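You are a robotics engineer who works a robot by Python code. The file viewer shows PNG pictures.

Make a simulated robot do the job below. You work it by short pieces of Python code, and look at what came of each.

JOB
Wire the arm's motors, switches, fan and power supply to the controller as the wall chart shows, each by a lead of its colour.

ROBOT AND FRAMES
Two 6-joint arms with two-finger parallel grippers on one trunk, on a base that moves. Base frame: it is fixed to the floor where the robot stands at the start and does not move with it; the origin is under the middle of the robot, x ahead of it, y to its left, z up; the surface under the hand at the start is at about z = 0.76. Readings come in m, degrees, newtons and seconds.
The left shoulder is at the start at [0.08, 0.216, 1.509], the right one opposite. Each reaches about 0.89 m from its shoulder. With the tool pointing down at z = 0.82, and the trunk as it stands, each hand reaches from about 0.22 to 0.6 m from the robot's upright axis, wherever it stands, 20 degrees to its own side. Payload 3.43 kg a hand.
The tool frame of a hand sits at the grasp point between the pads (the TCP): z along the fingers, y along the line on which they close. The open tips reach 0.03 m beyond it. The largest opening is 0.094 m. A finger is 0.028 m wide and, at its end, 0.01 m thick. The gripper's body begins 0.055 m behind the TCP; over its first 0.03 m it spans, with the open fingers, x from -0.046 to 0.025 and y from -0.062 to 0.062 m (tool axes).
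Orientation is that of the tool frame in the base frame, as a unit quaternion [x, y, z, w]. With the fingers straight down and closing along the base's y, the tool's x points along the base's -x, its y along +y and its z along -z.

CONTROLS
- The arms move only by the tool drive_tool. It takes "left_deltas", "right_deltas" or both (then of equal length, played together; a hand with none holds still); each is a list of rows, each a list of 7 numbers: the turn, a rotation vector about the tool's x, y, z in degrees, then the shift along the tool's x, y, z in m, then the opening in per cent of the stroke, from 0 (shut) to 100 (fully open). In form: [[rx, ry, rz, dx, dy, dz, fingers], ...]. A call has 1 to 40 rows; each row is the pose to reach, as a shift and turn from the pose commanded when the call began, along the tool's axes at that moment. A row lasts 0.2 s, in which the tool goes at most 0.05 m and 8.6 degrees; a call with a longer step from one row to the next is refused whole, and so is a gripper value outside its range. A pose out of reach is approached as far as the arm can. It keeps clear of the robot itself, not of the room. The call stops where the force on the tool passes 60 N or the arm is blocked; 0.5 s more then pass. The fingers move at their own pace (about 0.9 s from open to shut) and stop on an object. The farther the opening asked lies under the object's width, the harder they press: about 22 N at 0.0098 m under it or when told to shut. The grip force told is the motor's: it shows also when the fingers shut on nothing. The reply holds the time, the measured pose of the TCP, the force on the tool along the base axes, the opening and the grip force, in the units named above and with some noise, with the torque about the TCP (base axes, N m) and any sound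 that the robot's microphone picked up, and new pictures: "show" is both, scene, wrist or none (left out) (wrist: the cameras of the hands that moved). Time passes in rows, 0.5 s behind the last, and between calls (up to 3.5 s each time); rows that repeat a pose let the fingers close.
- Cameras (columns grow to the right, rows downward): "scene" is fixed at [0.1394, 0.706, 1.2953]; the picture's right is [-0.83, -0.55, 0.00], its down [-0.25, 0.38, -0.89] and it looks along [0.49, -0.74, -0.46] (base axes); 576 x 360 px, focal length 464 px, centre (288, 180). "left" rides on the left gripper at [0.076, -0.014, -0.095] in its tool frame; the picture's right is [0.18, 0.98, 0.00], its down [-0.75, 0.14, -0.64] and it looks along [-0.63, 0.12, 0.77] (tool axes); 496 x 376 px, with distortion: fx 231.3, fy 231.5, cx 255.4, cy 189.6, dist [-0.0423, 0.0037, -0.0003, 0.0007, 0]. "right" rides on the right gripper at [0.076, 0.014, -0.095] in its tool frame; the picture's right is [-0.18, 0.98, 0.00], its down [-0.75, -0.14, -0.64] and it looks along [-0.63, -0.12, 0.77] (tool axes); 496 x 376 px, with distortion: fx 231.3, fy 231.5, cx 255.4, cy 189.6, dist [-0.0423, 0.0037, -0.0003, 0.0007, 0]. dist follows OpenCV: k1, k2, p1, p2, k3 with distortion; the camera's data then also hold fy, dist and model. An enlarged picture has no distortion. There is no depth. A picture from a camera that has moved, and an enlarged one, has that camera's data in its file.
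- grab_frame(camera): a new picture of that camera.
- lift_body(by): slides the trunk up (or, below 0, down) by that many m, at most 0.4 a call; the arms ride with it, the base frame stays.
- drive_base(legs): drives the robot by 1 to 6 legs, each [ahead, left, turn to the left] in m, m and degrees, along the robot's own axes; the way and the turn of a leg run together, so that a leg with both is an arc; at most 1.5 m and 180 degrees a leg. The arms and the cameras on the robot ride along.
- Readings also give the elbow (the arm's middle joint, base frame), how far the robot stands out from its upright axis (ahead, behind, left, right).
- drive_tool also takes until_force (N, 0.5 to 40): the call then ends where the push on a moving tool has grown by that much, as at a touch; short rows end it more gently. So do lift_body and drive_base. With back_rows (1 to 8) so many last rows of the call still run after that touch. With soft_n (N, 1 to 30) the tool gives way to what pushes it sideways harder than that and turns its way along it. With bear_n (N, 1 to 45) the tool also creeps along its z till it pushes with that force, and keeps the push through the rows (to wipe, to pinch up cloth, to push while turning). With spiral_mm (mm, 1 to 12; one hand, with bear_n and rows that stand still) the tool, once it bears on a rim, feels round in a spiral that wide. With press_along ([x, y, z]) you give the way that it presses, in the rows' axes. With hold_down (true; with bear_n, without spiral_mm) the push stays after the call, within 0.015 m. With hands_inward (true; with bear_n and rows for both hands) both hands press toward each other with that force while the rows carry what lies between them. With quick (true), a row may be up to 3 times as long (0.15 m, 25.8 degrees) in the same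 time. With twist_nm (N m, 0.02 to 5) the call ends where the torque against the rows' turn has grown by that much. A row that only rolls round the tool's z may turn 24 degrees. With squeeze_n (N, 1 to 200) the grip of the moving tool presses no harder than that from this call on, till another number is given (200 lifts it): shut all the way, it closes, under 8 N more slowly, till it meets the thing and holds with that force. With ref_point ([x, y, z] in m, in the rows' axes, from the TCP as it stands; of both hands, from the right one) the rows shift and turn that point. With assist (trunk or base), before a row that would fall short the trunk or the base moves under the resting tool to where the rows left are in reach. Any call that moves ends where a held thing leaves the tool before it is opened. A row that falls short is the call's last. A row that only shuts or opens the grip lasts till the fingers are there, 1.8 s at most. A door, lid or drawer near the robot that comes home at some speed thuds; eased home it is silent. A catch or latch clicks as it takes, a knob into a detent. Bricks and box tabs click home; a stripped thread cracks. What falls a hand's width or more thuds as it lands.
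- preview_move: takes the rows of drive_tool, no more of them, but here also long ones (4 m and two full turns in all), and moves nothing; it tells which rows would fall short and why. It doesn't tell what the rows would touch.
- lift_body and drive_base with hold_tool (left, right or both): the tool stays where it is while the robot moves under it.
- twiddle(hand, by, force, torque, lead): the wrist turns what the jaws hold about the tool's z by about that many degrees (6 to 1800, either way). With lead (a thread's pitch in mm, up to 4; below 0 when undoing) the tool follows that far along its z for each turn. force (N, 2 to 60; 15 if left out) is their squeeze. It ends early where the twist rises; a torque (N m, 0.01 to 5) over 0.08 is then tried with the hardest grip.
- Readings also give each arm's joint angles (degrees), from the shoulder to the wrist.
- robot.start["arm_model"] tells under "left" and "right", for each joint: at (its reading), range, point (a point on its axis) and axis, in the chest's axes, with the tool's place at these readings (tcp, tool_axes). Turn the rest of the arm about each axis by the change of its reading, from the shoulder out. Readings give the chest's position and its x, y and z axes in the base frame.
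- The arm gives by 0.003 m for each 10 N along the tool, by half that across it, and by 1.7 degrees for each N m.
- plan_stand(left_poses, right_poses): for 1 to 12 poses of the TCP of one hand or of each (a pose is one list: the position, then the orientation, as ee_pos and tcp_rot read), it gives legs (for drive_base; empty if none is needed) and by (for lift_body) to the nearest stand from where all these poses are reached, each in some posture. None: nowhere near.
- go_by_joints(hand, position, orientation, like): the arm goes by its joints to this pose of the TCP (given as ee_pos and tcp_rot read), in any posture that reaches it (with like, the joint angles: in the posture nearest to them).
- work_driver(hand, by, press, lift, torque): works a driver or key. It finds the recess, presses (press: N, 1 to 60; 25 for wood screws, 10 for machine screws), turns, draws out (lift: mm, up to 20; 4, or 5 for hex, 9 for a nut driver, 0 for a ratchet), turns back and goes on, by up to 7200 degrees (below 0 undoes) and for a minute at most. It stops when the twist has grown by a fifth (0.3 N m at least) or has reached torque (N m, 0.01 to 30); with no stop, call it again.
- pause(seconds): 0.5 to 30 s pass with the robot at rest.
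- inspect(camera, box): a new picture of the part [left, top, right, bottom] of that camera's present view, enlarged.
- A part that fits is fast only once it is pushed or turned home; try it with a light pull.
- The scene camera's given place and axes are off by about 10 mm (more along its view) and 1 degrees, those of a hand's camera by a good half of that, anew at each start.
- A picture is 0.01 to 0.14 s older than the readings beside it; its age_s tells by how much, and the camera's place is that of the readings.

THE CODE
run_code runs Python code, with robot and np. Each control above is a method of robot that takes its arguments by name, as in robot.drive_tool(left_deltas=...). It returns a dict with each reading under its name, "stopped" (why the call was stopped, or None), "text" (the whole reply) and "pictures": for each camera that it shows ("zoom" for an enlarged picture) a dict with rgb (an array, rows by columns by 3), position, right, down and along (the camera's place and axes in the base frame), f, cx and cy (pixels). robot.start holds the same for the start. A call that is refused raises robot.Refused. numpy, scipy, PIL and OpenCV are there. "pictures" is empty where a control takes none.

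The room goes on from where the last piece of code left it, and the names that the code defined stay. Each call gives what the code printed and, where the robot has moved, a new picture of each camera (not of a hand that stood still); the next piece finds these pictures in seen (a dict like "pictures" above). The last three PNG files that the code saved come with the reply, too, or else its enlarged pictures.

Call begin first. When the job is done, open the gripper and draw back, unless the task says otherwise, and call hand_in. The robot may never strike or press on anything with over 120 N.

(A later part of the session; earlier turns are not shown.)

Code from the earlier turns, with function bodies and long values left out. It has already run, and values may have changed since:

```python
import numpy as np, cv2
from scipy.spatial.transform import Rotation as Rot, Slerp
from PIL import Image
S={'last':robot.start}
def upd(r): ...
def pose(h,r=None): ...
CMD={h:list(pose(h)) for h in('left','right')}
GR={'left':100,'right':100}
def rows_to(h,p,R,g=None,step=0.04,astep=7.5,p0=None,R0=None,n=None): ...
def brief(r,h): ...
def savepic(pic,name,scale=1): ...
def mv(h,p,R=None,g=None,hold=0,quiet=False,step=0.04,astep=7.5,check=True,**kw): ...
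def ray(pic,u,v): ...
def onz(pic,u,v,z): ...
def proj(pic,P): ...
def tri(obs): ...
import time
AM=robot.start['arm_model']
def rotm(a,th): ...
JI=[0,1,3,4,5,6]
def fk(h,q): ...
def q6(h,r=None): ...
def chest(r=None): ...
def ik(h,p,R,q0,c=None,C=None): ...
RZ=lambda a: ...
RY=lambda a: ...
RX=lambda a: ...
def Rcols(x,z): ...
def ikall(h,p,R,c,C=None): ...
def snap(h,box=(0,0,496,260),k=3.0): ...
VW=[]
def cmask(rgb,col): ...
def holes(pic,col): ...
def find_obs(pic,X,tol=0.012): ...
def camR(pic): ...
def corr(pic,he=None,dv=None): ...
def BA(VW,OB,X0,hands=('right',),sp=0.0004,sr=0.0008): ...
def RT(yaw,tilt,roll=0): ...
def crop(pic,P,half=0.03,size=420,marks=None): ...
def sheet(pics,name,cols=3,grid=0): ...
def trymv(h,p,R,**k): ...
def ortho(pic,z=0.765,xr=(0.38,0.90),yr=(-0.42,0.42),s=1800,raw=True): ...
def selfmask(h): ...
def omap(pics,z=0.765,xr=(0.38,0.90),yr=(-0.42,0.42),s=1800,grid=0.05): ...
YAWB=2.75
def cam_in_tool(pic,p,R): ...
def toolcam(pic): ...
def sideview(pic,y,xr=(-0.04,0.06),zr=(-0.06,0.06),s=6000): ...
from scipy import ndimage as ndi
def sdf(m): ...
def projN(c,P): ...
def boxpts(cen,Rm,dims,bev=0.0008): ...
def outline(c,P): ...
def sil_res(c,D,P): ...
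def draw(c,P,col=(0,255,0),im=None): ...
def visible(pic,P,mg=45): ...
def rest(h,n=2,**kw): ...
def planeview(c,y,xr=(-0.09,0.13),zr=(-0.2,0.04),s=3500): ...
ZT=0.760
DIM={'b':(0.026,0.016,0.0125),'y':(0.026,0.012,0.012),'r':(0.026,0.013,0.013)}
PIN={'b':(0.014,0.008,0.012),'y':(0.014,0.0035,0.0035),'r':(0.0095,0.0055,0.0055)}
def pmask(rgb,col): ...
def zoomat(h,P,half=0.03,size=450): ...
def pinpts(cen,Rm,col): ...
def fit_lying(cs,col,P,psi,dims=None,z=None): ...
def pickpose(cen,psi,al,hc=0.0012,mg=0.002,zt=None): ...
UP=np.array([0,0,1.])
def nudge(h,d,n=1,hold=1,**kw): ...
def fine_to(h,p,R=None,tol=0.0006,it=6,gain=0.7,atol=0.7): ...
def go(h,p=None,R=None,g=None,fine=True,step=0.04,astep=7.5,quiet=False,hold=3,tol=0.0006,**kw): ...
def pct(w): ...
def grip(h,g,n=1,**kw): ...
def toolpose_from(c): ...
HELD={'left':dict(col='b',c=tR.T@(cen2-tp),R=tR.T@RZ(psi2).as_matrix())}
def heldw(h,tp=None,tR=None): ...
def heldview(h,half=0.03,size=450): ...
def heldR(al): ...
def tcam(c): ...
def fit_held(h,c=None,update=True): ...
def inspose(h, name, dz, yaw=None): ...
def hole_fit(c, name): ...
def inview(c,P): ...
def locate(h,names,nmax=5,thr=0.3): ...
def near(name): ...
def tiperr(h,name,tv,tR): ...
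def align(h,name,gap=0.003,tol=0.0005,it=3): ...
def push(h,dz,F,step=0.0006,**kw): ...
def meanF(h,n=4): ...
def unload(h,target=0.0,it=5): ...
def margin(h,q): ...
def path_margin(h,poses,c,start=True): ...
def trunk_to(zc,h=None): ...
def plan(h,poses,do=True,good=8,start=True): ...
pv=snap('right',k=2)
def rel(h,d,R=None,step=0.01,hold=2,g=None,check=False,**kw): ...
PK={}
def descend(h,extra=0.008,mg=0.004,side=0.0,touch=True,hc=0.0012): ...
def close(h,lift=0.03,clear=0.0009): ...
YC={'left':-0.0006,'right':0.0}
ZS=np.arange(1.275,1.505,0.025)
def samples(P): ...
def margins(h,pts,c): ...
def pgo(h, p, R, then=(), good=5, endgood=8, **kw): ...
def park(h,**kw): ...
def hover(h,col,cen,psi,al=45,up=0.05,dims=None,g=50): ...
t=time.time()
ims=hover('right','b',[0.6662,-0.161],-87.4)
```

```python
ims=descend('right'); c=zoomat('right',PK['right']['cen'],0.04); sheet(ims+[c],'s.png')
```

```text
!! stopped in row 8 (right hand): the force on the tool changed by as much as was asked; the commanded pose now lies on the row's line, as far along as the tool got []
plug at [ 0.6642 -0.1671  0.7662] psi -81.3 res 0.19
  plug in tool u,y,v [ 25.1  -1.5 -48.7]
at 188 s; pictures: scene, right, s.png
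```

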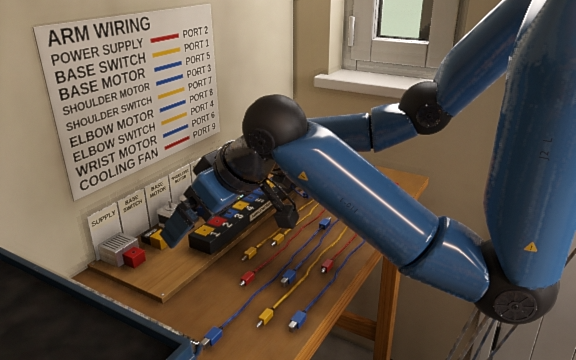

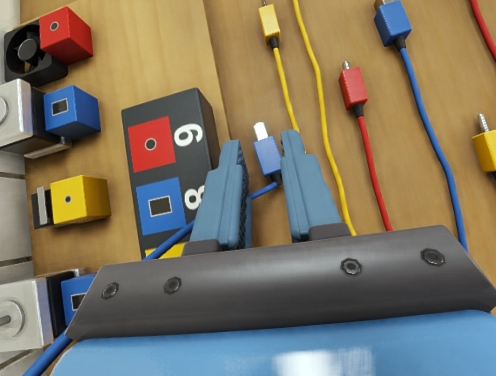

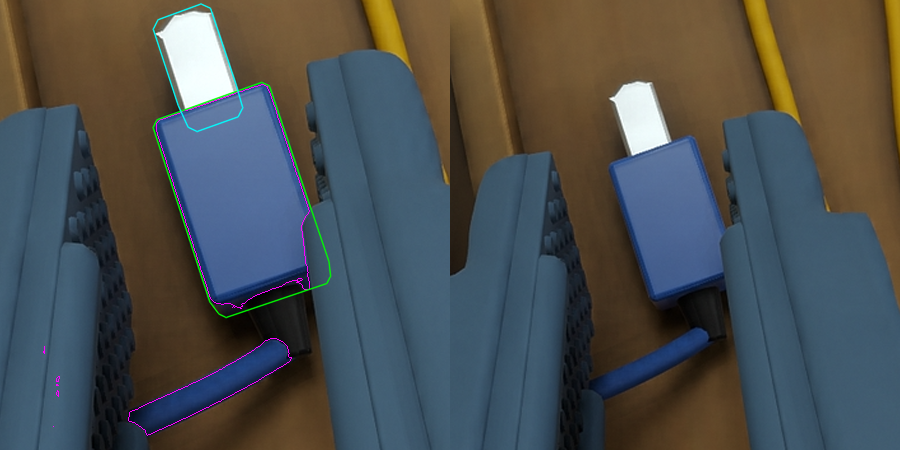

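```python
r=S['last']; print(r['text'])
r=rest('right',4); print(r['right_mean force'],r['right_torque'])
Image.fromarray(omap([VW[9]],z=0.802,xr=(0.66,0.78),yr=(-0.24,-0.04),s=5000,grid=0.01)).save('map.png')
z=robot.inspect(camera='right',box=[100,120,300,270])
savepic(z['pictures']['zoom'],'a.png')
```

```text
clock: 188.1
left_ee_pos: [0.568, 0.2892, 0.9599]
left_tcp_rot: [0.002, 0.94, -0.001, 0.342]
left_wrist_force: [0.3, 0.1, 0.4]
left_torque: [0.03, 0.01, 0.0]
left_gripper_width: 0.094
left_gripper_force: 0.1
left_joint angles: [16.1, -7.8, 0.0, 133.4, 10.4, -86.7, -13.2]
left_elbow: [0.1676, 0.2105, 0.9632]
right_ee_pos: [0.667, -0.1401, 0.8163]
right_tcp_rot: [-0.644, 0.66, -0.273, -0.274]
right_wrist_force: [-3.0, -1.7, 1.8]
right_torque: [-0.02, -0.04, 0.02]
right_gripper_width: 0.0232
right_gripper_force: 0.0
right_joint angles: [-24.3, 32.6, 0.0, 49.2, -41.1, -101.4, -65.6]
right_elbow: [0.3858, -0.1217, 1.0423]
right joints allow a turn about the tool's z of: [230.0, -100.0]
trunk travel left (down, up): [-0.658, 0.182]
robot x, y, heading: [0.1004, -0.0023, -0.0]
stands out: [0.618, 0.377, 0.352, 0.308]
chest position: [0.0995, 0.0006, 1.3261]
chest axes: [[1.0, -0.0001, 0.0006], [0.0001, 1.0, -0.0001], [-0.0006, 0.0001, 1.0]]
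stopped in row 8 (right hand): the force on the tool changed by as much as was asked; the commanded pose now lies on the row's line, as far along as the tool got
[-3.16, -0.66, 2.48] [0.0, 0.0, 0.01]
at 189 s; pictures: scene, map.png, a.png
```

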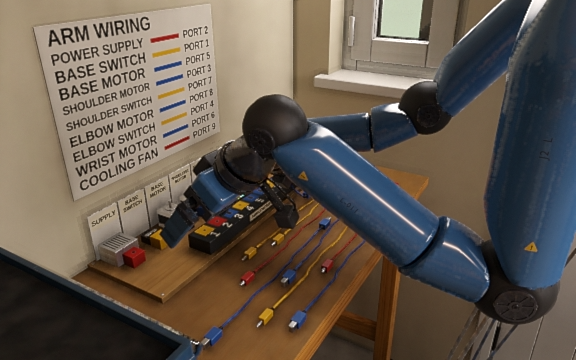

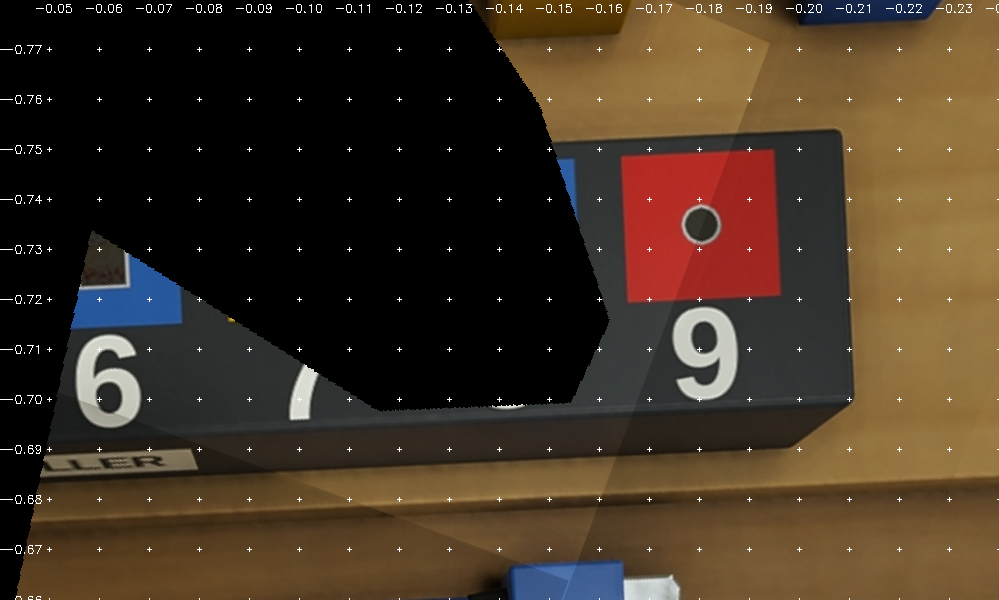

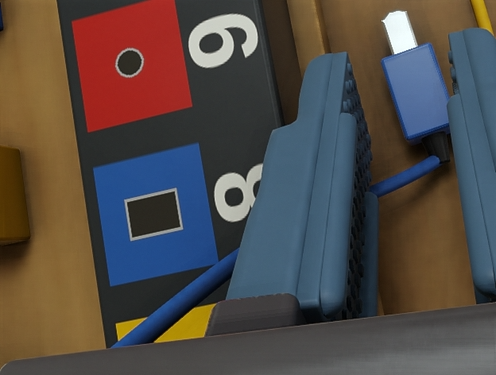

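```python
rel('right',[-0.004,0,0.012]); print(meanF('right'))
K=PK['right']; K['c']=zoomat('right',K['cen']); K['cen'],K['psi'],ims=fit_lying([K['c']],'b',K['cen'],K['psi'])
ims+=descend('right',touch=False); print(meanF('right')); sheet(ims,'s.png')
```

```text
[ 0.    0.09 -0.24]
plug at [ 0.6634 -0.1674  0.7662] psi -79.4 res 0.19
plug at [ 0.6615 -0.1669  0.7662] psi -71.3 res 0.23
  plug in tool u,y,v [ 23.2  -2.  -44.5]
plug at [ 0.6709 -0.1622  0.7662] psi -54.4 res 0.10
  plug in tool u,y,v [ 19.3  10.8 -30.2]
[-0.72  0.22  1.31]
at 195 s; pictures: scene, right, s.png
```

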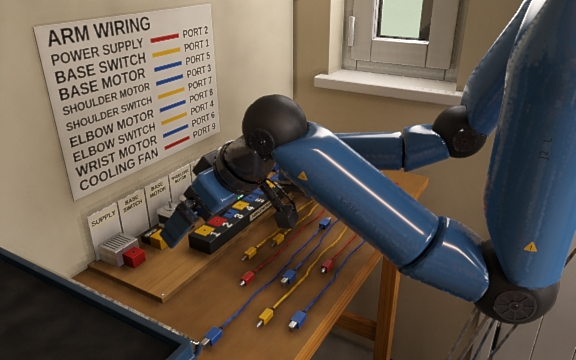

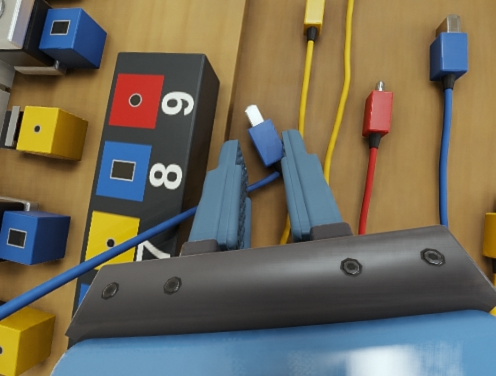

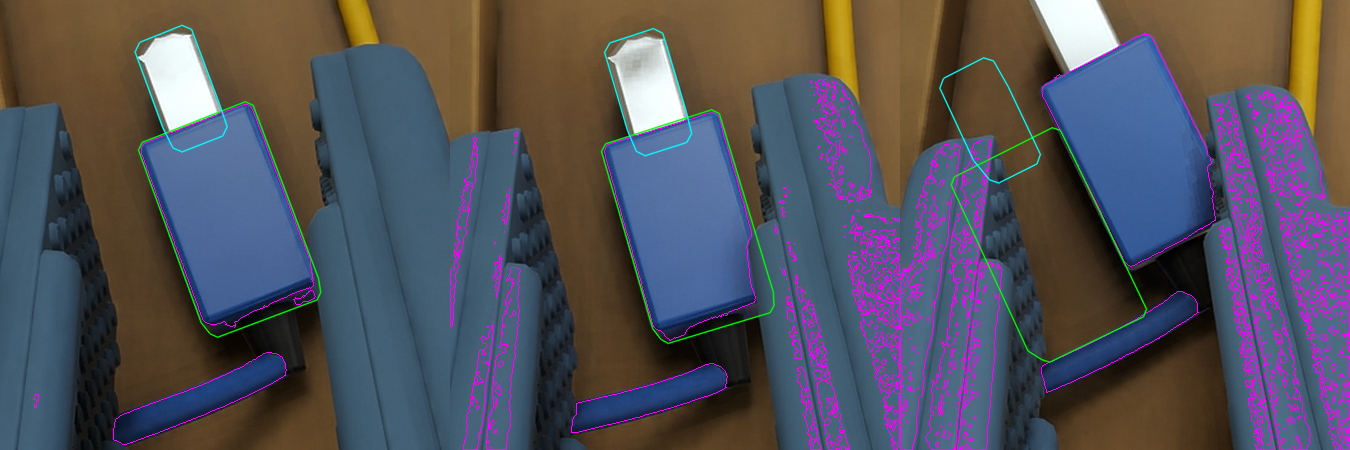

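```python
_pm=pmask
def pmask(rgb,col):
    if col!='b': return _pm(rgb,col)
    f=cv2.GaussianBlur(rgb,(0,0),1.2).astype(np.float32)+1; R_,G_,B_=f[...,0],f[...,1],f[...,2]
    return (B_>1.3*R_)&(B_>1.25*G_)&(B_>20)&((B_-G_)>0.56*(B_-R_))
def blobguess(c,col,z):
    m=pmask(c['rgb'],col).astype(np.uint8); mm=c['f']/(c['position'][2]-z)/1000; k=int(7*mm)|1
    m=cv2.morphologyEx(m,cv2.MORPH_OPEN,cv2.getStructuringElement(cv2.MORPH_ELLIPSE,(k,k))); lab,n=ndi.label(m)
    if n==0: return None
    cs=np.array(ndi.center_of_mass(m,lab,range(1,n+1))); i=np.argmin(np.linalg.norm(cs-np.array(m.shape)/2,axis=1))
    vv,uu=np.nonzero(lab==i+1); P=np.array([onz(c,u,v,z)[:2] for u,v in zip(uu[::25],vv[::25])]); w,V=np.linalg.eigh(np.cov(P.T))
    return P.mean(0),np.degrees(np.arctan2(V[1,1],V[0,1]))
_fl=fit_lying
def fit_lying(cs,col,P,psi,dims=None,z=None):
    dm=dims or DIM[col]; z=ZT+dm[2]/2 if z is None else z
    g=blobguess(cs[0],col,z+dm[2]/3)
    if g is not None:
        P=np.r_[g[0],z]; a=psi+((g[1]-psi+90)%180-90); psi=a
    return _fl(cs,col,P,psi,dims,z)
K=PK['right']; K['c']=zoomat('right',[0.664,-0.172,0.766],0.035); K['cen'],K['psi'],ims=fit_lying([K['c']],'b',[0.664,-0.172],-60)
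tp,tR=toolpose_from(K['c']); print('  plug in tool u,y,v',np.round(heldR(45).T@tR.T@(K['cen']-tp)*1e3,1))
sheet(ims,'s.png')
```

```text
plug at [ 0.6619 -0.1767  0.7662] psi -54.7 res 0.13
  plug in tool u,y,v [ 30.1  -2.5 -30.3]
at 195 s; pictures: s.png
```

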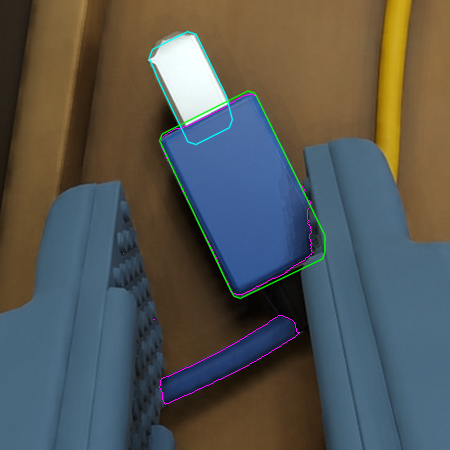

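```python
def follow(h,up=0.003,dpsi=0,mg=0.004):
    K=PK[h]; p,R=pickpose(K['cen'],K['psi']+dpsi,K['al'],mg=mg,zt=K.get('zt')); tp,tR=toolpose_from(K['c']); tp[2]=(tp[2]+pose(h)[0][2])/2
    r=rel(h,p+up*UP-tp,R,step=0.003,astep=3,hold=3,until_force=6); return look(h)
def look(h):
    K=PK[h]; K['c']=zoomat(h,K['cen']); K['cen'],K['psi'],im=fit_lying([K['c']],K['col'],K['cen'],K['psi'],K['dims'],z=K['cen'][2])
    tp,tR=toolpose_from(K['c']); print('  plug in tool u,y,v',np.round(heldR(K['al']).T@tR.T@(K['cen']-tp)*1e3,1),'hand psi %.1f'%np.degrees(np.arctan2(tR[1,2],tR[0,2]))); return im
def touch(h):
    r=nudge(h,[0,0,-0.009],n=15,hold=0,until_force=2.5); print('touch',r['stopped'] is not None,pose(h)[0],r[h+'_wrist_force'])
    nudge(h,[0,0,0.001],hold=2)
ims=follow('right',dpsi=-5); touch('right'); ims+=look('right'); print(meanF('right')); sheet(ims,'s.png')
```

```text
plug at [ 0.6633 -0.1819  0.7662] psi -44.5 res 0.16
  plug in tool u,y,v [ 28.9  -2.3 -28.8] hand psi -59.3
touch True [ 0.6493 -0.1568  0.796 ] [-0.8, 0.5, 1.3]
plug at [ 0.6635 -0.1834  0.7662] psi -42.4 res 0.09
  plug in tool u,y,v [ 29.5  -1.1 -28.4] hand psi -59.4
[-0.12 -0.27  0.2 ]
at 199 s; pictures: scene, right, s.png
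```

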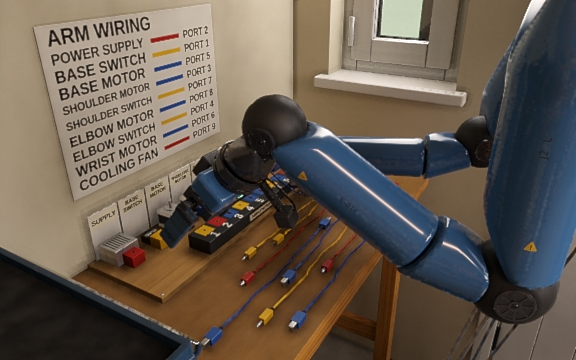

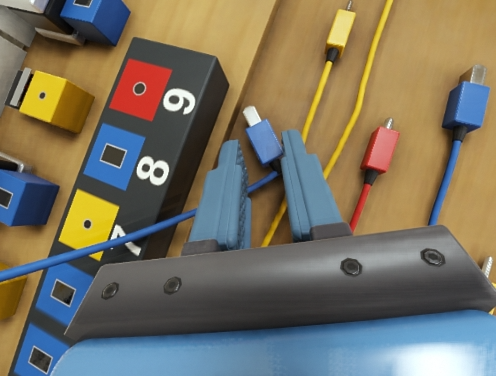

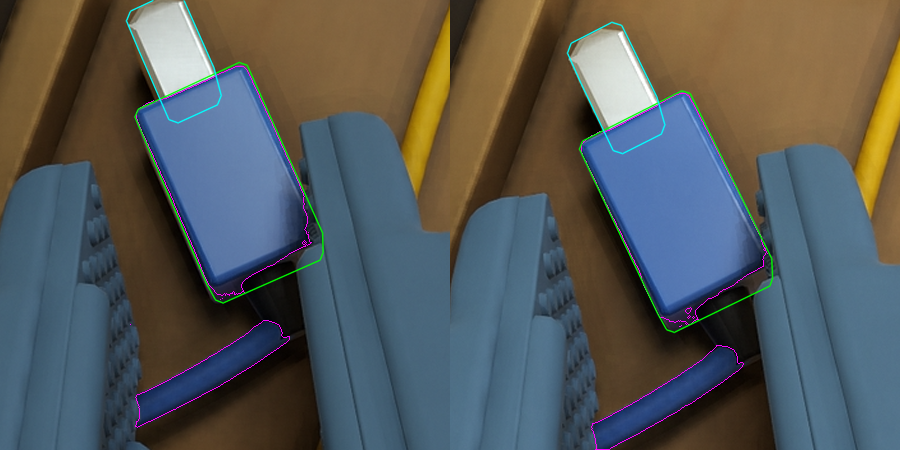

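```python
rel('right',[0,0,0.04],step=0.008)
pgo('right',[0.662,-0.185,0.85],RT(110,-12),g=50,fine=False)
K=PK['right']; K['c']=zoomat('right',K['cen'],0.04); K['cen'],K['psi'],ims=fit_lying([K['c']],'b',K['cen'],K['psi'])
pv=snap('right',k=2); savepic(pv,'a.png'); sheet(ims,'s.png')
```

```text
right t=202.6 p [ 0.6619 -0.1861  0.8506] z [ 0.071 -0.193 -0.979] y [-0.941 -0.338 -0.001] F [0.3, 0.4, 0.1] w 0.0467 gf 0.0 stop: None
plug at [ 0.6642 -0.182   0.7662] psi -42.9 res 0.08
at 203 s; pictures: scene, right, a.png, s.png
```

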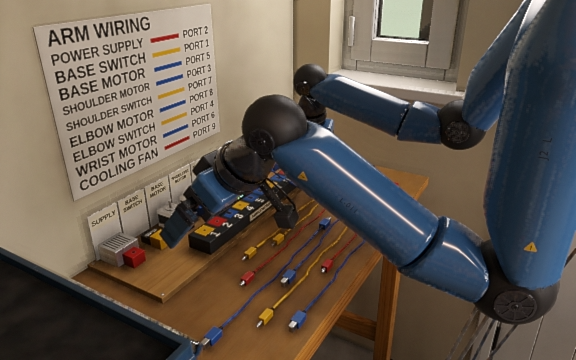

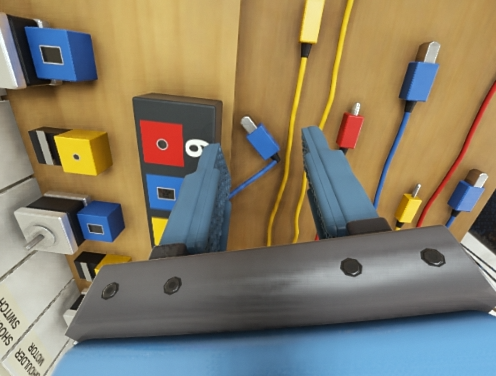

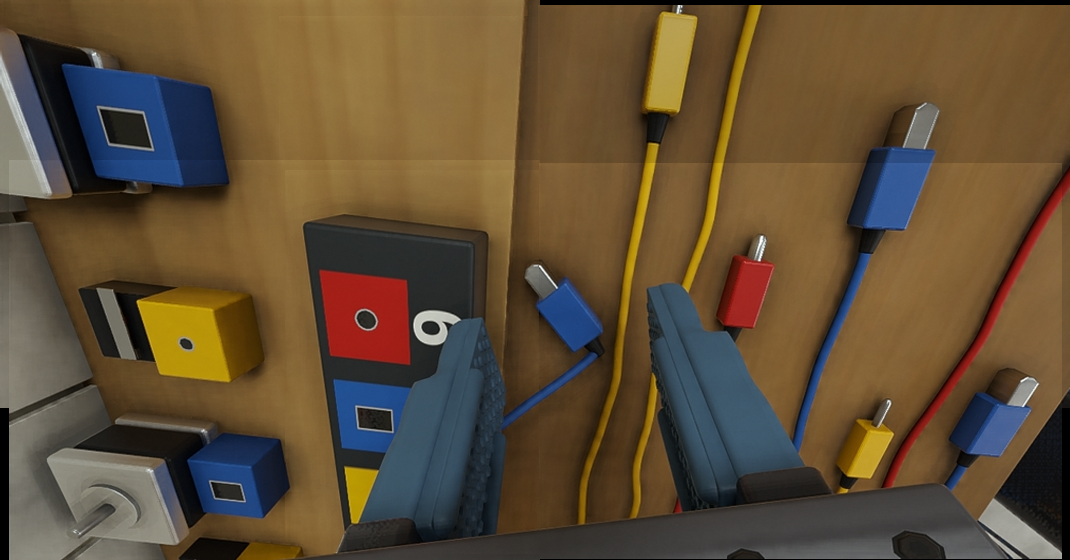

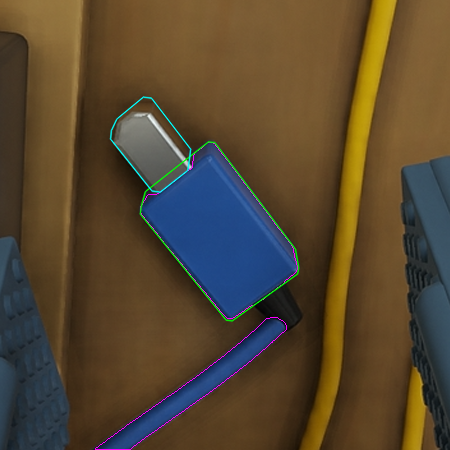

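```python
K=PK['right']; K['al']=55
p,R=pickpose(K['cen'],K['psi'],55,mg=-0.010,hc=0.003)
pgo('right',p+0.04*UP,R,then=[(p,R)],g=pct(0.024),fine=False)
ims=look('right')
for up in (0.018,0.006,0.0):
    p,R=pickpose(K['cen'],K['psi'],55,mg=-0.010,hc=0.003); tp,tR=toolpose_from(K['c']); tp[2]=(tp[2]+pose('right')[0][2])/2
    r=rel('right',p+up*UP-tp,R,step=0.003,hold=3,until_force=4); ims+=look('right')
    if r['stopped']: break
print(meanF('right'),pose('right')[0]); sheet(ims,'s.png',cols=4)
```

```text
right t=204.3 p [ 0.6593 -0.1767  0.8355] z [ 0.418 -0.391 -0.82 ] y [-0.68  -0.733  0.003] F [-0.1, -1.0, 1.0] w 0.0235 gf 0.0 stop: None
plug at [ 0.6638 -0.1831  0.7662] psi -42.8 res 0.12
  plug in tool u,y,v [  6.5  -1.8 -68.9] hand psi -43.2
plug at [ 0.6638 -0.1829  0.7662] psi -42.7 res 0.07
  plug in tool u,y,v [  5.8   0.2 -46.6] hand psi -42.7
plug at [ 0.6641 -0.1835  0.7662] psi -42.7 res 0.08
  plug in tool u,y,v [  5.5   0.  -35.4] hand psi -42.2
plug at [ 0.6635 -0.184   0.7662] psi -42.8 res 0.07
  plug in tool u,y,v [  5.1  -0.2 -30.8] hand psi -42.9
[-0.36  0.06 -0.42] [ 0.6611 -0.1795  0.797 ]
at 210 s; pictures: scene, right, s.png
```

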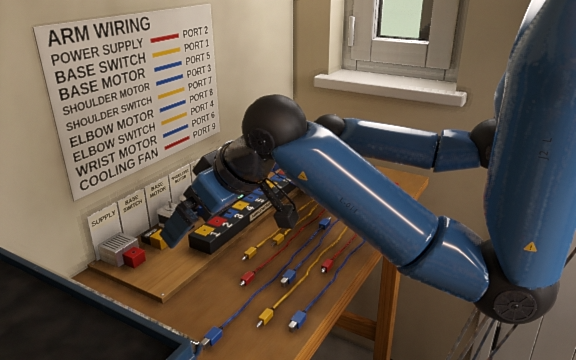

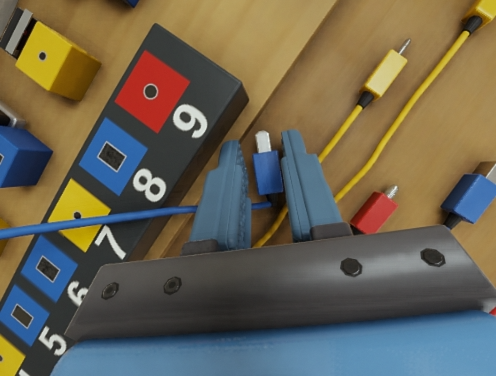

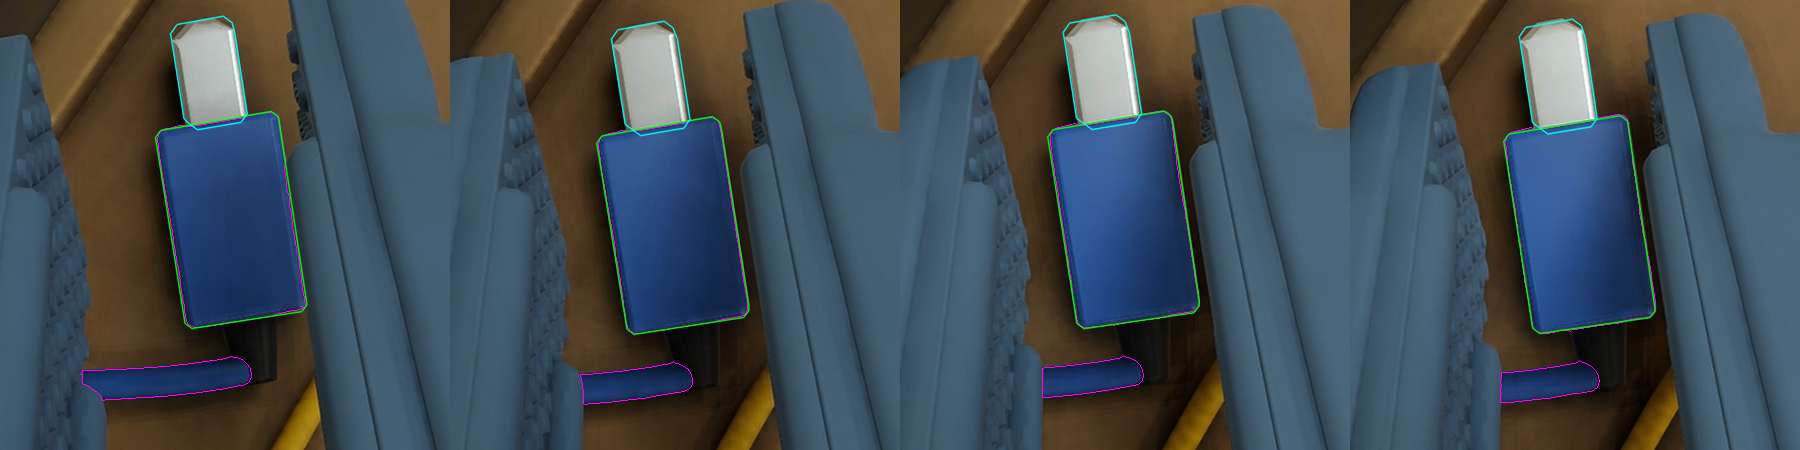

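```python
rel('right',[0,0,-0.0015]); 
ims=close('right',lift=0.06,clear=0.003)
def laypose(h,xy,psi,zs,up=0.0):
    H=HELD[h]; Rp=RZ(psi).as_matrix(); Rt=Rp@H['R'].T; cw=np.r_[xy,zs+H['dims'][2]/2+up]
    return cw-Rt@H['c'],Rot.from_matrix(Rt)
p,R=laypose('right',[0.733,-0.258],-100,0.772)
pgo('right',p+0.05*UP,R,then=[(p,R)],fine=False,step=0.02); print(meanF('right'))
go('right',p+0.004*UP,R,fine=False,step=0.01,until_force=4)
r=nudge('right',[0,0,-0.008],n=14,hold=0,until_force=2.5); print(r['stopped'],pose('right')[0]-p)
sheet(ims,'s.png')
```

```text
plug at [ 0.6637 -0.1825  0.7662] psi -42.3 res 0.09
al 55.0 u,y,v [  5.   -0.5 -28.9] v by touch -28.5 by readings -28.8
width 0.0149 22.1 [-0.24, -0.13, 0.26]
right t=214.3 p [ 0.6602 -0.1804  0.8537] z [ 0.418 -0.39  -0.821] y [-0.676 -0.737  0.006] F [0.2, -0.4, -0.9] w 0.0149 gf 22.1 stop: None
held shift u,y mm 0.4 0.8 cost 0.6 u,y,v [  5.4   0.8 -28.6]
trunk [0.0999, -0.0005, 1.3005] None
right t=217.7 p [ 0.7325 -0.254   0.8577] z [-0.104 -0.562 -0.82 ] y [-0.984  0.178  0.003] F [0.0, -0.4, 0.2] w 0.015 gf 22.0 stop: None
[-0.07 -0.07 -0.1 ]
right t=221.2 p [ 0.7337 -0.2516  0.8104] z [-0.098 -0.557 -0.825] y [-0.985  0.172  0.001] F [-0.4, 0.5, 0.7] w 0.0149 gf 22.3 stop: None
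stopped in row 8 (right hand): the force on the tool changed by as much as was asked; the commanded pose now lies on the row's line, as far along as the tool got [-0.00024435  0.00077435  0.00061055]
at 223 s; pictures: scene, right, left, s.png
```

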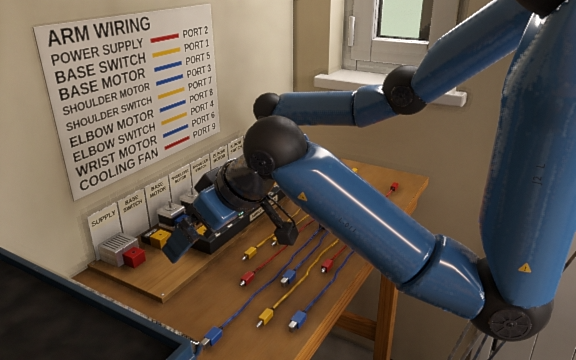

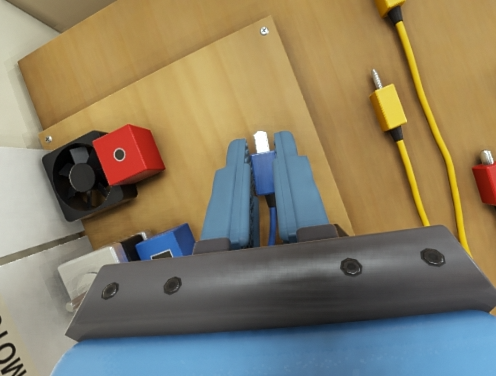

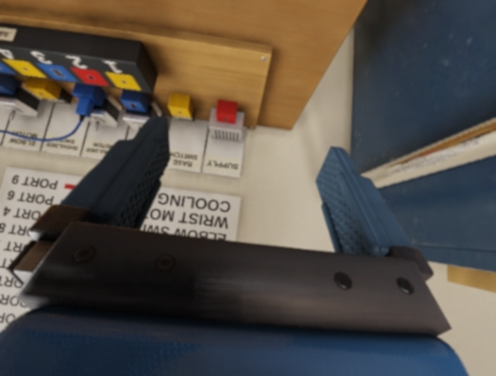

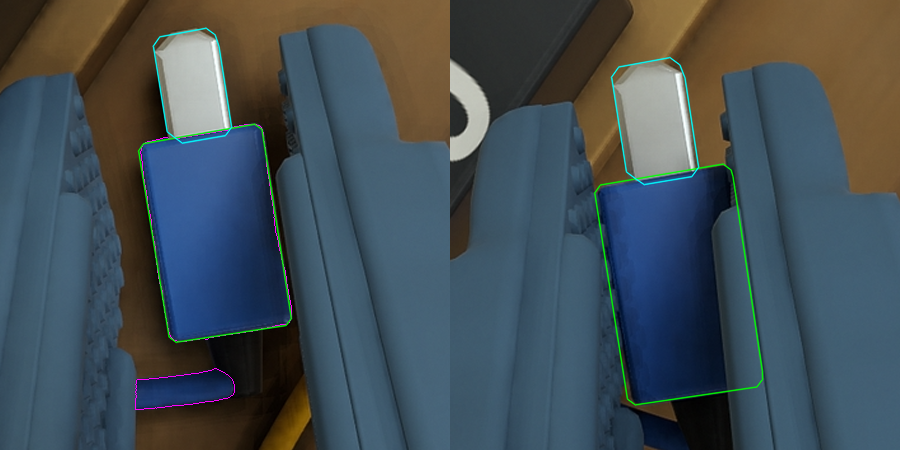

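```python
YC['right']=0.0007
cw,Rw=heldw('right'); grip('right',pct(0.025),n=3); rel('right',[0,0,0.006],step=0.003)
PK['right']=dict(col='b',cen=np.r_[cw[:2],0.772+0.00625],psi=-100,al=45,dims=DIM['b'],zt=0.772)
ims=look('right'); ims+=follow('right',up=0.008); ims+=follow('right',up=0.003); touch('right'); print(meanF('right'))
ims+=close('right',lift=0.03); sheet(ims,'s.png',cols=3)
```

```text
plug at [ 0.7308 -0.2701  0.7782] psi -100.9 res 0.15
  plug in tool u,y,v [ 23.8   0.1 -29.8] hand psi -99.1
plug at [ 0.7298 -0.2691  0.7782] psi -100.4 res 0.25
  plug in tool u,y,v [ 21.8   0.  -35.8] hand psi -101.4
plug at [ 0.7303 -0.2704  0.7782] psi -101.9 res 0.15
  plug in tool u,y,v [ 22.2   1.8 -30.1] hand psi -100.5
touch False [ 0.733  -0.2475  0.8078] [0.2, 0.2, -0.3]
[-0.24  0.   -0.18]
plug at [ 0.7302 -0.2706  0.7782] psi -102.0 res 0.14
al 44.8 u,y,v [ 22.    2.  -29.8] v by touch -24.8 by readings -30.1
width 0.0148 22.2 [0.03, 0.1, 1.04]
right t=233.8 p [ 0.7317 -0.2478  0.8383] z [-0.124 -0.698 -0.705] y [-0.984  0.176 -0.002] F [-0.3, -0.2, 0.2] w 0.0148 gf 22.0 stop: None
held shift u,y mm -0.8 -0.3 cost 2.8 u,y,v [ 21.2   0.4 -27.4]
at 234 s; pictures: scene, right, s.png
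```

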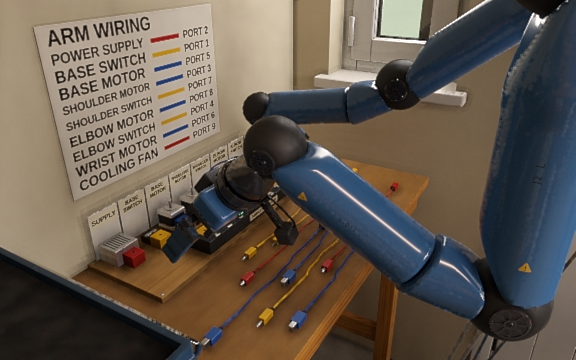

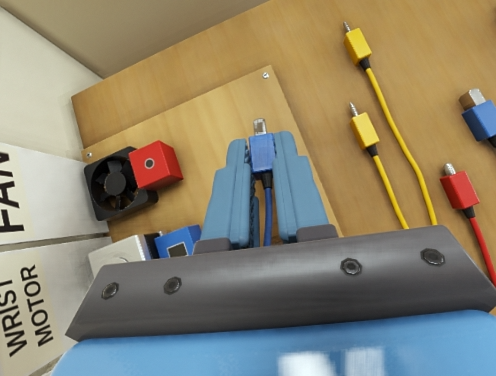

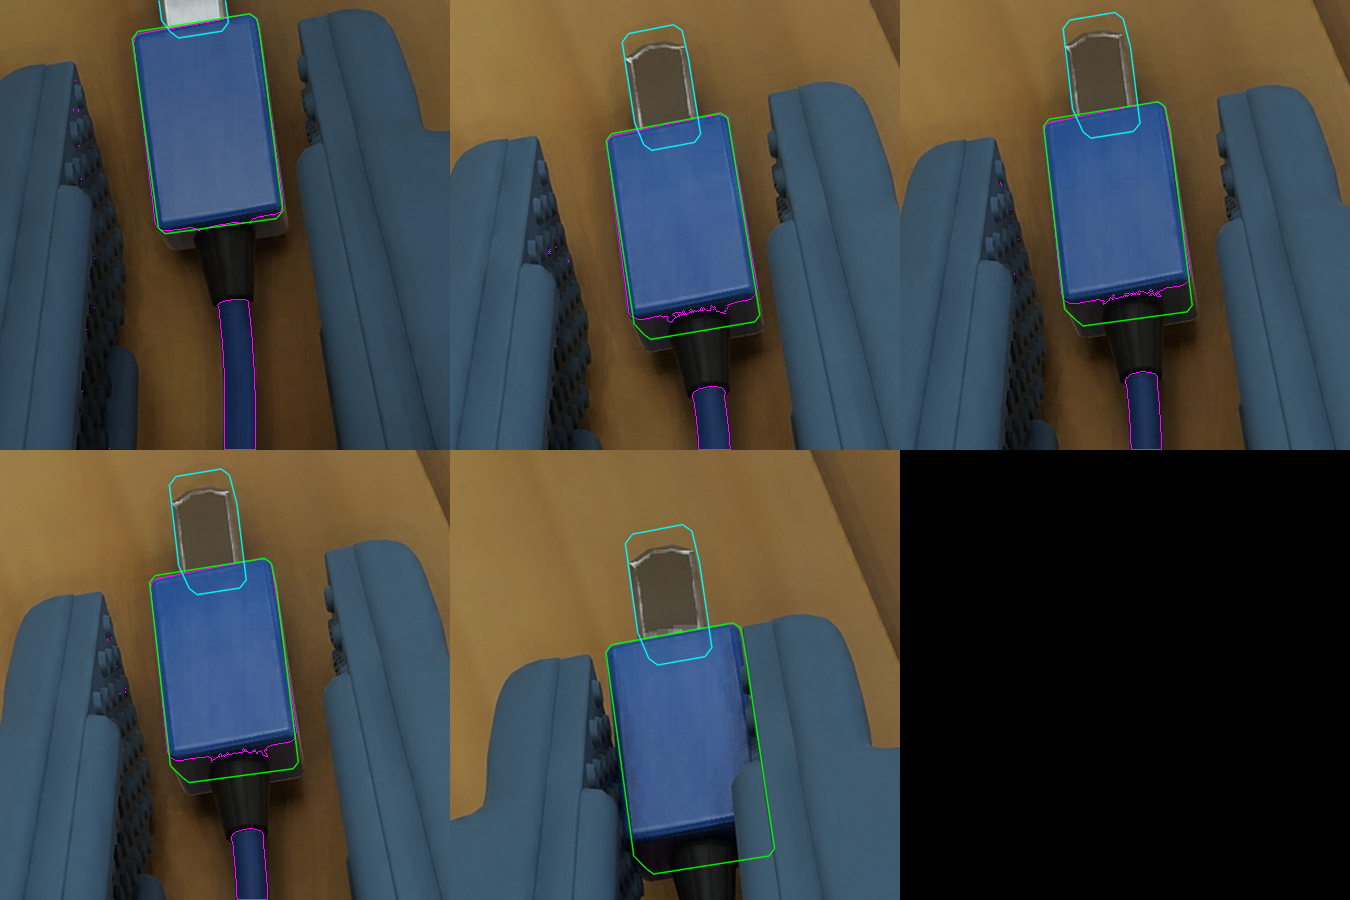

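```python
rel('right',[-0.02,0.02,0.04],step=0.02)
pgo('right',[0.67,-0.08,0.91],RT(YAWB,40),fine=False)
pgo('left',[0.665,0.10,0.96],RT(-90,45),g=100,fine=False)
def side_look(h,o,half=0.035,size=700):
    cw,Rw=heldw(h); z=zoomat(o,cw,half,size); p,R=pose(h); return cam_in_tool(z,p,R)
t=side_look('right','left'); H=HELD['right']
im=draw(t,boxpts(H['c'],H['R'],DIM['b'])); draw(t,pinpts(H['c'],H['R'],'b'),im=im,col=(0,255,255))
draw(t,np.array([[x,0.0074+0.010,z] for x in(-.014,.014) for z in(0.005,0.03)]),im=im,col=(255,0,0)); sheet([im],'s.png',grid=50)
```

```text
trunk [0.0997, -0.0009, 1.349] None
right t=240.0 p [ 0.6684 -0.079   0.9112] z [ 0.637  0.035 -0.77 ] y [-0.047  0.999  0.006] F [-0.2, 0.6, 0.5] w 0.0148 gf 21.6 stop: None
left t=243.1 p [0.6653 0.0999 0.9604] z [ 0.    -0.708 -0.706] y [1. 0. 0.] F [-0.1, 0.0, -0.6] w 0.094 gf 0.0 stop: None
at 243 s; pictures: scene, right, left, s.png
```

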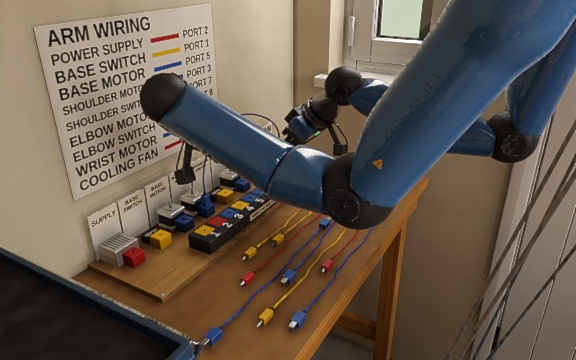

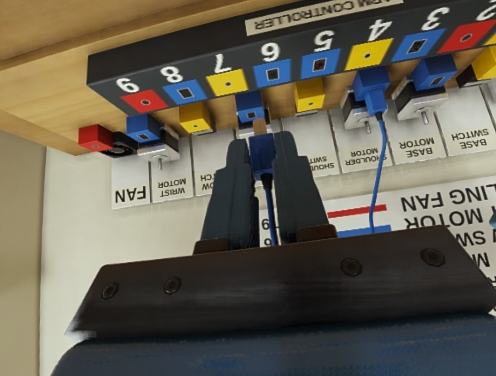

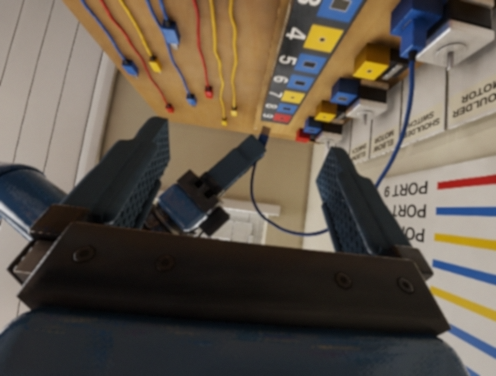

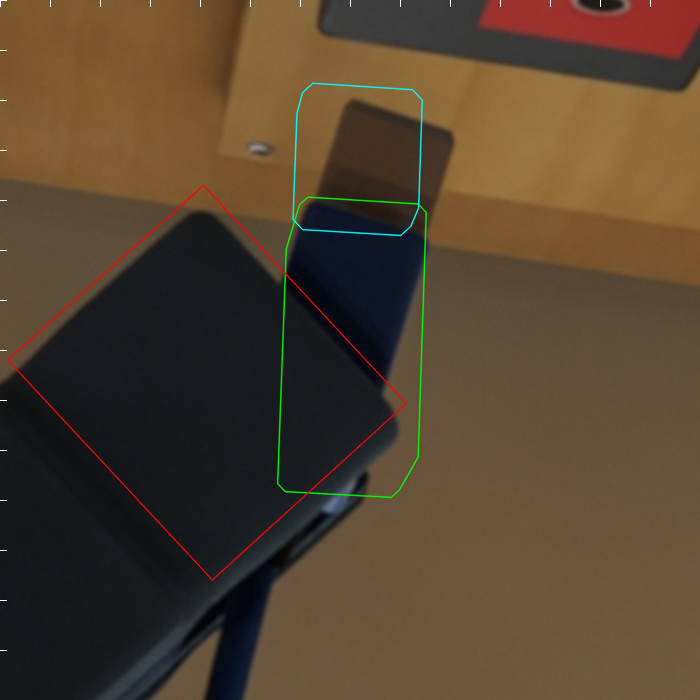

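```python
def gradim(c,s=1.5):
    f=np.log(c['rgb'].astype(np.float32)+12); f=cv2.GaussianBlur(f,(0,0),s)
    return cv2.Sobel(f,cv2.CV_32F,1,0)/8,cv2.Sobel(f,cv2.CV_32F,0,1)/8
def edgescore(t,G,segs,n=10):
    tot=0
    for a,b in segs:
        uv=projN(t,np.linspace(a,b,n)); d=uv[-1]-uv[0]; nr=np.array([-d[1],d[0]])/np.linalg.norm(d)
        mx,my=uv[None,:,0].astype(np.float32),uv[None,:,1].astype(np.float32)
        g=cv2.remap(G[0],mx,my,cv2.INTER_LINEAR)[0]*nr[0]+cv2.remap(G[1],mx,my,cv2.INTER_LINEAR)[0]*nr[1]
        tot+=np.sqrt(np.linalg.norm(g,axis=-1)).mean()
    return tot
def drawsegs(t,segs,im,col):
    for a,b in segs:
        uv=np.round(projN(t,np.array([a,b]))*8).astype(int); cv2.line(im,tuple(uv[0]),tuple(uv[1]),col,1,cv2.LINE_AA,3)
def side_fit(h,t,al0=None,dal=22,update=True):
    H=HELD[h]; col=H['col']; L,W,T=H['dims']; sg=np.sign(t['position'][1]); G=gradim(t); yo=sg*(W/2+0.007)
    fs=lambda d:[(np.array(a)+d,np.array(b)+d) for a,b in[([.0137,yo,.008],[.0137,yo,.025]),([.010,yo,.0295],[.002,yo,.0295])]]
    g=np.arange(-.004,.0041,.0002); sc_,dx,dz=max((edgescore(t,G,fs(np.array([a,0,b])))-0.02*(a*a+b*b)/.003**2,a,b) for a in g for b in g)
    t=dict(t); t['position']=t['position']-np.array([dx,0,dz])
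    pl,pw,pt=PIN[col]; yp=sg*pw/2 if col=='b' else 0; yb=sg*(W/2-0.0005)
    loc=[([.003,yp,s*pt/2],[pl-.003,yp,s*pt/2]) for s in(-1,1)]+[([-.001,yb,-T/2],[-.011,yb,-T/2]),([-.001,yb,T/2],[-.005,yb,T/2]),([0,yb,-T/2+.001],[0,yb,-pt/2+.001 if col!='b' else 0]),([0,yb,T/2-.001],[0,yb,pt/2-.001 if col!='b' else 0])]
    f0=H['c']+H['R'][:,0]*L/2; a0=np.degrees(np.arctan2(H['R'][0,0],H['R'][2,0])) if al0 is None else al0; R0=H['R']
    def segs(x):
        Rm=heldR(a0+x[2]); f=f0+R0[:,0]*x[0]+R0[:,2]*x[1]; return [(f+Rm@a,f+Rm@b) for a,b in loc]
    cand=sorted([(edgescore(t,G,segs([u,v,a])),u,v,a) for u in np.arange(-.002,.0021,.0007) for v in np.arange(-.006,.0061,.0005) for a in np.arange(-dal,dal+.1,3)])[::-1][:4]
    from scipy.optimize import minimize
    best=min((minimize(lambda x:-edgescore(t,G,segs(x*[.001,.001,1]),16),np.array(c[1:])*[1e3,1e3,1],method='Nelder-Mead',options=dict(initial_simplex=np.array(c[1:])*[1e3,1e3,1]+np.r_[np.zeros((1,3)),np.diag([.3,.3,2])],xatol=.02,fatol=1e-4)) for c in cand),key=lambda s:s.fun)
    x=best.x*[.001,.001,1]; Rm=heldR(a0+x[2]); cn=f0+R0[:,0]*x[0]+R0[:,2]*x[1]-Rm[:,0]*L/2
    print('finger offset',round(dx*1e3,1),round(dz*1e3,1),'| front shift u,v',np.round(x[:2]*1e3,1),'alpha %.1f'%(a0+x[2]),'u,y,v',np.round(Rm.T@cn*1e3,1))
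    im=t['rgb'].copy(); drawsegs(t,fs(np.zeros(3)),im,(255,0,0)); drawsegs(t,segs(x),im,(0,255,0))
    if update: H['R'],H['c']=Rm,cn
    return im
t0=time.time(); im=side_fit('right',t); print(time.time()-t0); im2=fit_held('right'); sheet([im,im2],'s.png')
```

```text
finger offset -0.2 0.0 | front shift u,v [-0.9 -1. ] alpha 29.8 u,y,v [ 26.5   0.4 -18.9]
3.1306605339050293
held shift u,y mm -0.4 0.2 cost 0.7 u,y,v [ 26.1   0.6 -18.9]
at 243 s; pictures: s.png
```

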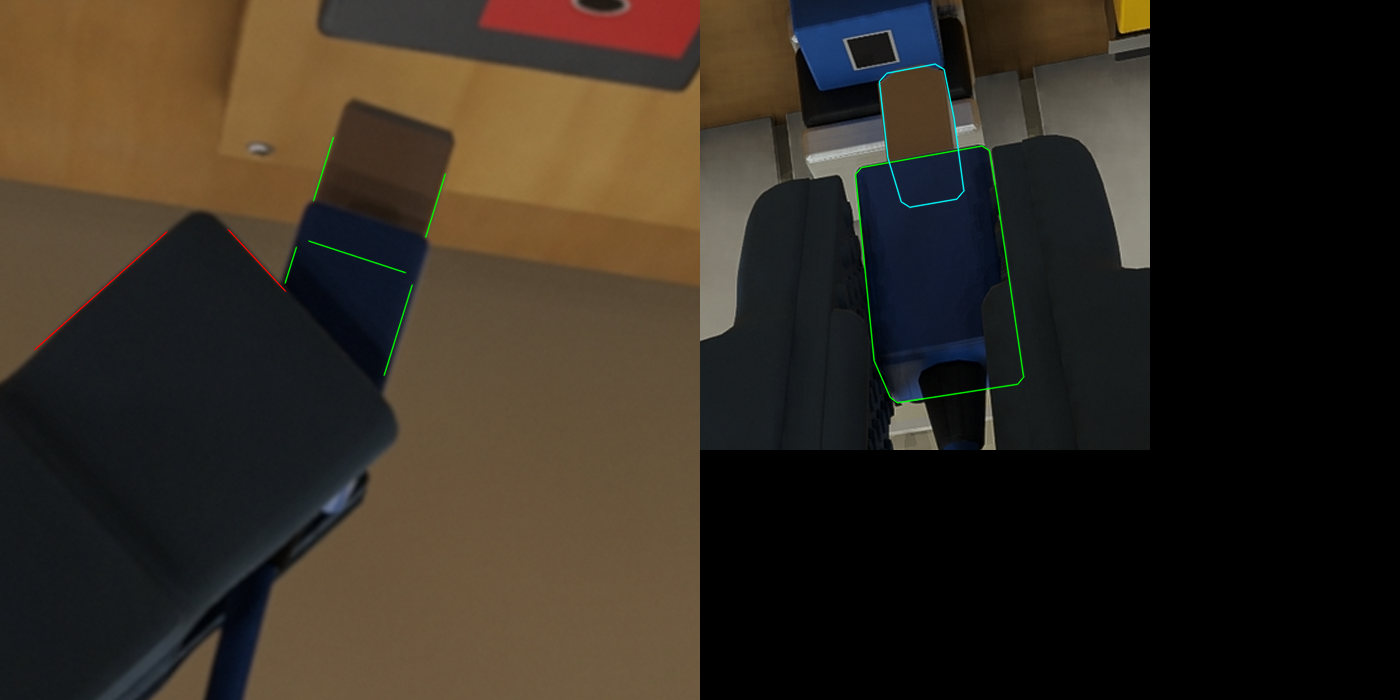

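```python
def side_fit(h,t,al0=None,dal=22,update=True):
    from scipy.optimize import minimize
    H=HELD[h]; col=H['col']; L,W,T=H['dims']; sg=np.sign(t['position'][1]); G=gradim(t); yo=sg*(W/2+0.007)
    fs=lambda d:[(np.array(a)+d,np.array(b)+d) for a,b in[([.0137,yo,.008],[.0137,yo,.025]),([.010,yo,.0295],[.002,yo,.0295])]]
    g=np.arange(-.004,.0041,.0002); sc_,dx,dz=max((edgescore(t,G,fs(np.array([a,0,b])))-0.02*(a*a+b*b)/.003**2,a,b) for a in g for b in g)
    t=dict(t); t['position']=t['position']-np.array([dx,0,dz])
    pl,pw,pt=PIN[col]; yp=-sg*pw/2 if col=='b' else 0; yb=-sg*(W/2-0.0005)
    loc=[([.003,yp,s*pt/2],[pl-.003,yp,s*pt/2]) for s in(-1,1)]+[([-.001,yb,-T/2],[-.011,yb,-T/2]),([-.001,yb,T/2],[-.005,yb,T/2]),([0,yb,-T/2+.001],[0,yb,0]),([0,yb,T/2-.001],[0,yb,0])]
    f0=H['c']+H['R'][:,0]*L/2; a0=np.degrees(np.arctan2(H['R'][0,0],H['R'][2,0])) if al0 is None else al0; R0=H['R']
    def segs(x):
        Rm=heldR(a0+x[2]); f=f0+R0[:,0]*x[0]+R0[:,2]*x[1]; return [(f+Rm@a,f+Rm@b) for a,b in loc]
    cand=sorted([(edgescore(t,G,segs([u,v,a])),u,v,a) for u in np.arange(-.003,.0031,.00075) for v in np.arange(-.006,.0061,.0005) for a in np.arange(-dal,dal+.1,3)])[::-1][:4]
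    best=min((minimize(lambda x:-edgescore(t,G,segs(x*[.001,.001,1]),16),np.array(c[1:])*[1e3,1e3,1],method='Nelder-Mead',options=dict(initial_simplex=np.array(c[1:])*[1e3,1e3,1]+np.r_[np.zeros((1,3)),np.diag([.3,.3,2])],xatol=.02,fatol=1e-4)) for c in cand),key=lambda s:s.fun)
    x=best.x*[.001,.001,1]; Rm=heldR(a0+x[2]); cn=f0+R0[:,0]*x[0]+R0[:,2]*x[1]-Rm[:,0]*L/2
    print('finger offset',round(dx*1e3,1),round(dz*1e3,1),'| front shift u,v',np.round(x[:2]*1e3,1),'alpha %.1f'%(a0+x[2]),'u,y,v',np.round(Rm.T@cn*1e3,1))
    im=t['rgb'].copy(); drawsegs(t,fs(np.zeros(3)),im,(255,0,0)); drawsegs(t,segs(x),im,(0,255,0))
    if update: H['R'],H['c']=Rm,cn
    return im
im=side_fit('right',t,dal=9); im2=fit_held('right'); sheet([im,im2],'s.png')
park('left')
```

```text
finger offset -0.2 0.0 | front shift u,v [-0.5  0.2] alpha 29.5 u,y,v [ 25.7   0.6 -18.4]
held shift u,y mm 0.3 0.0 cost 0.7 u,y,v [ 26.    0.6 -18.4]
left t=246.2 p [0.5677 0.291  0.9891] z [ 0.645  0.004 -0.765] y [-0.003  1.     0.003] F [-0.3, -0.1, 0.9] w 0.094 gf 0.1 stop: None
at 246 s; pictures: scene, left, s.png
```

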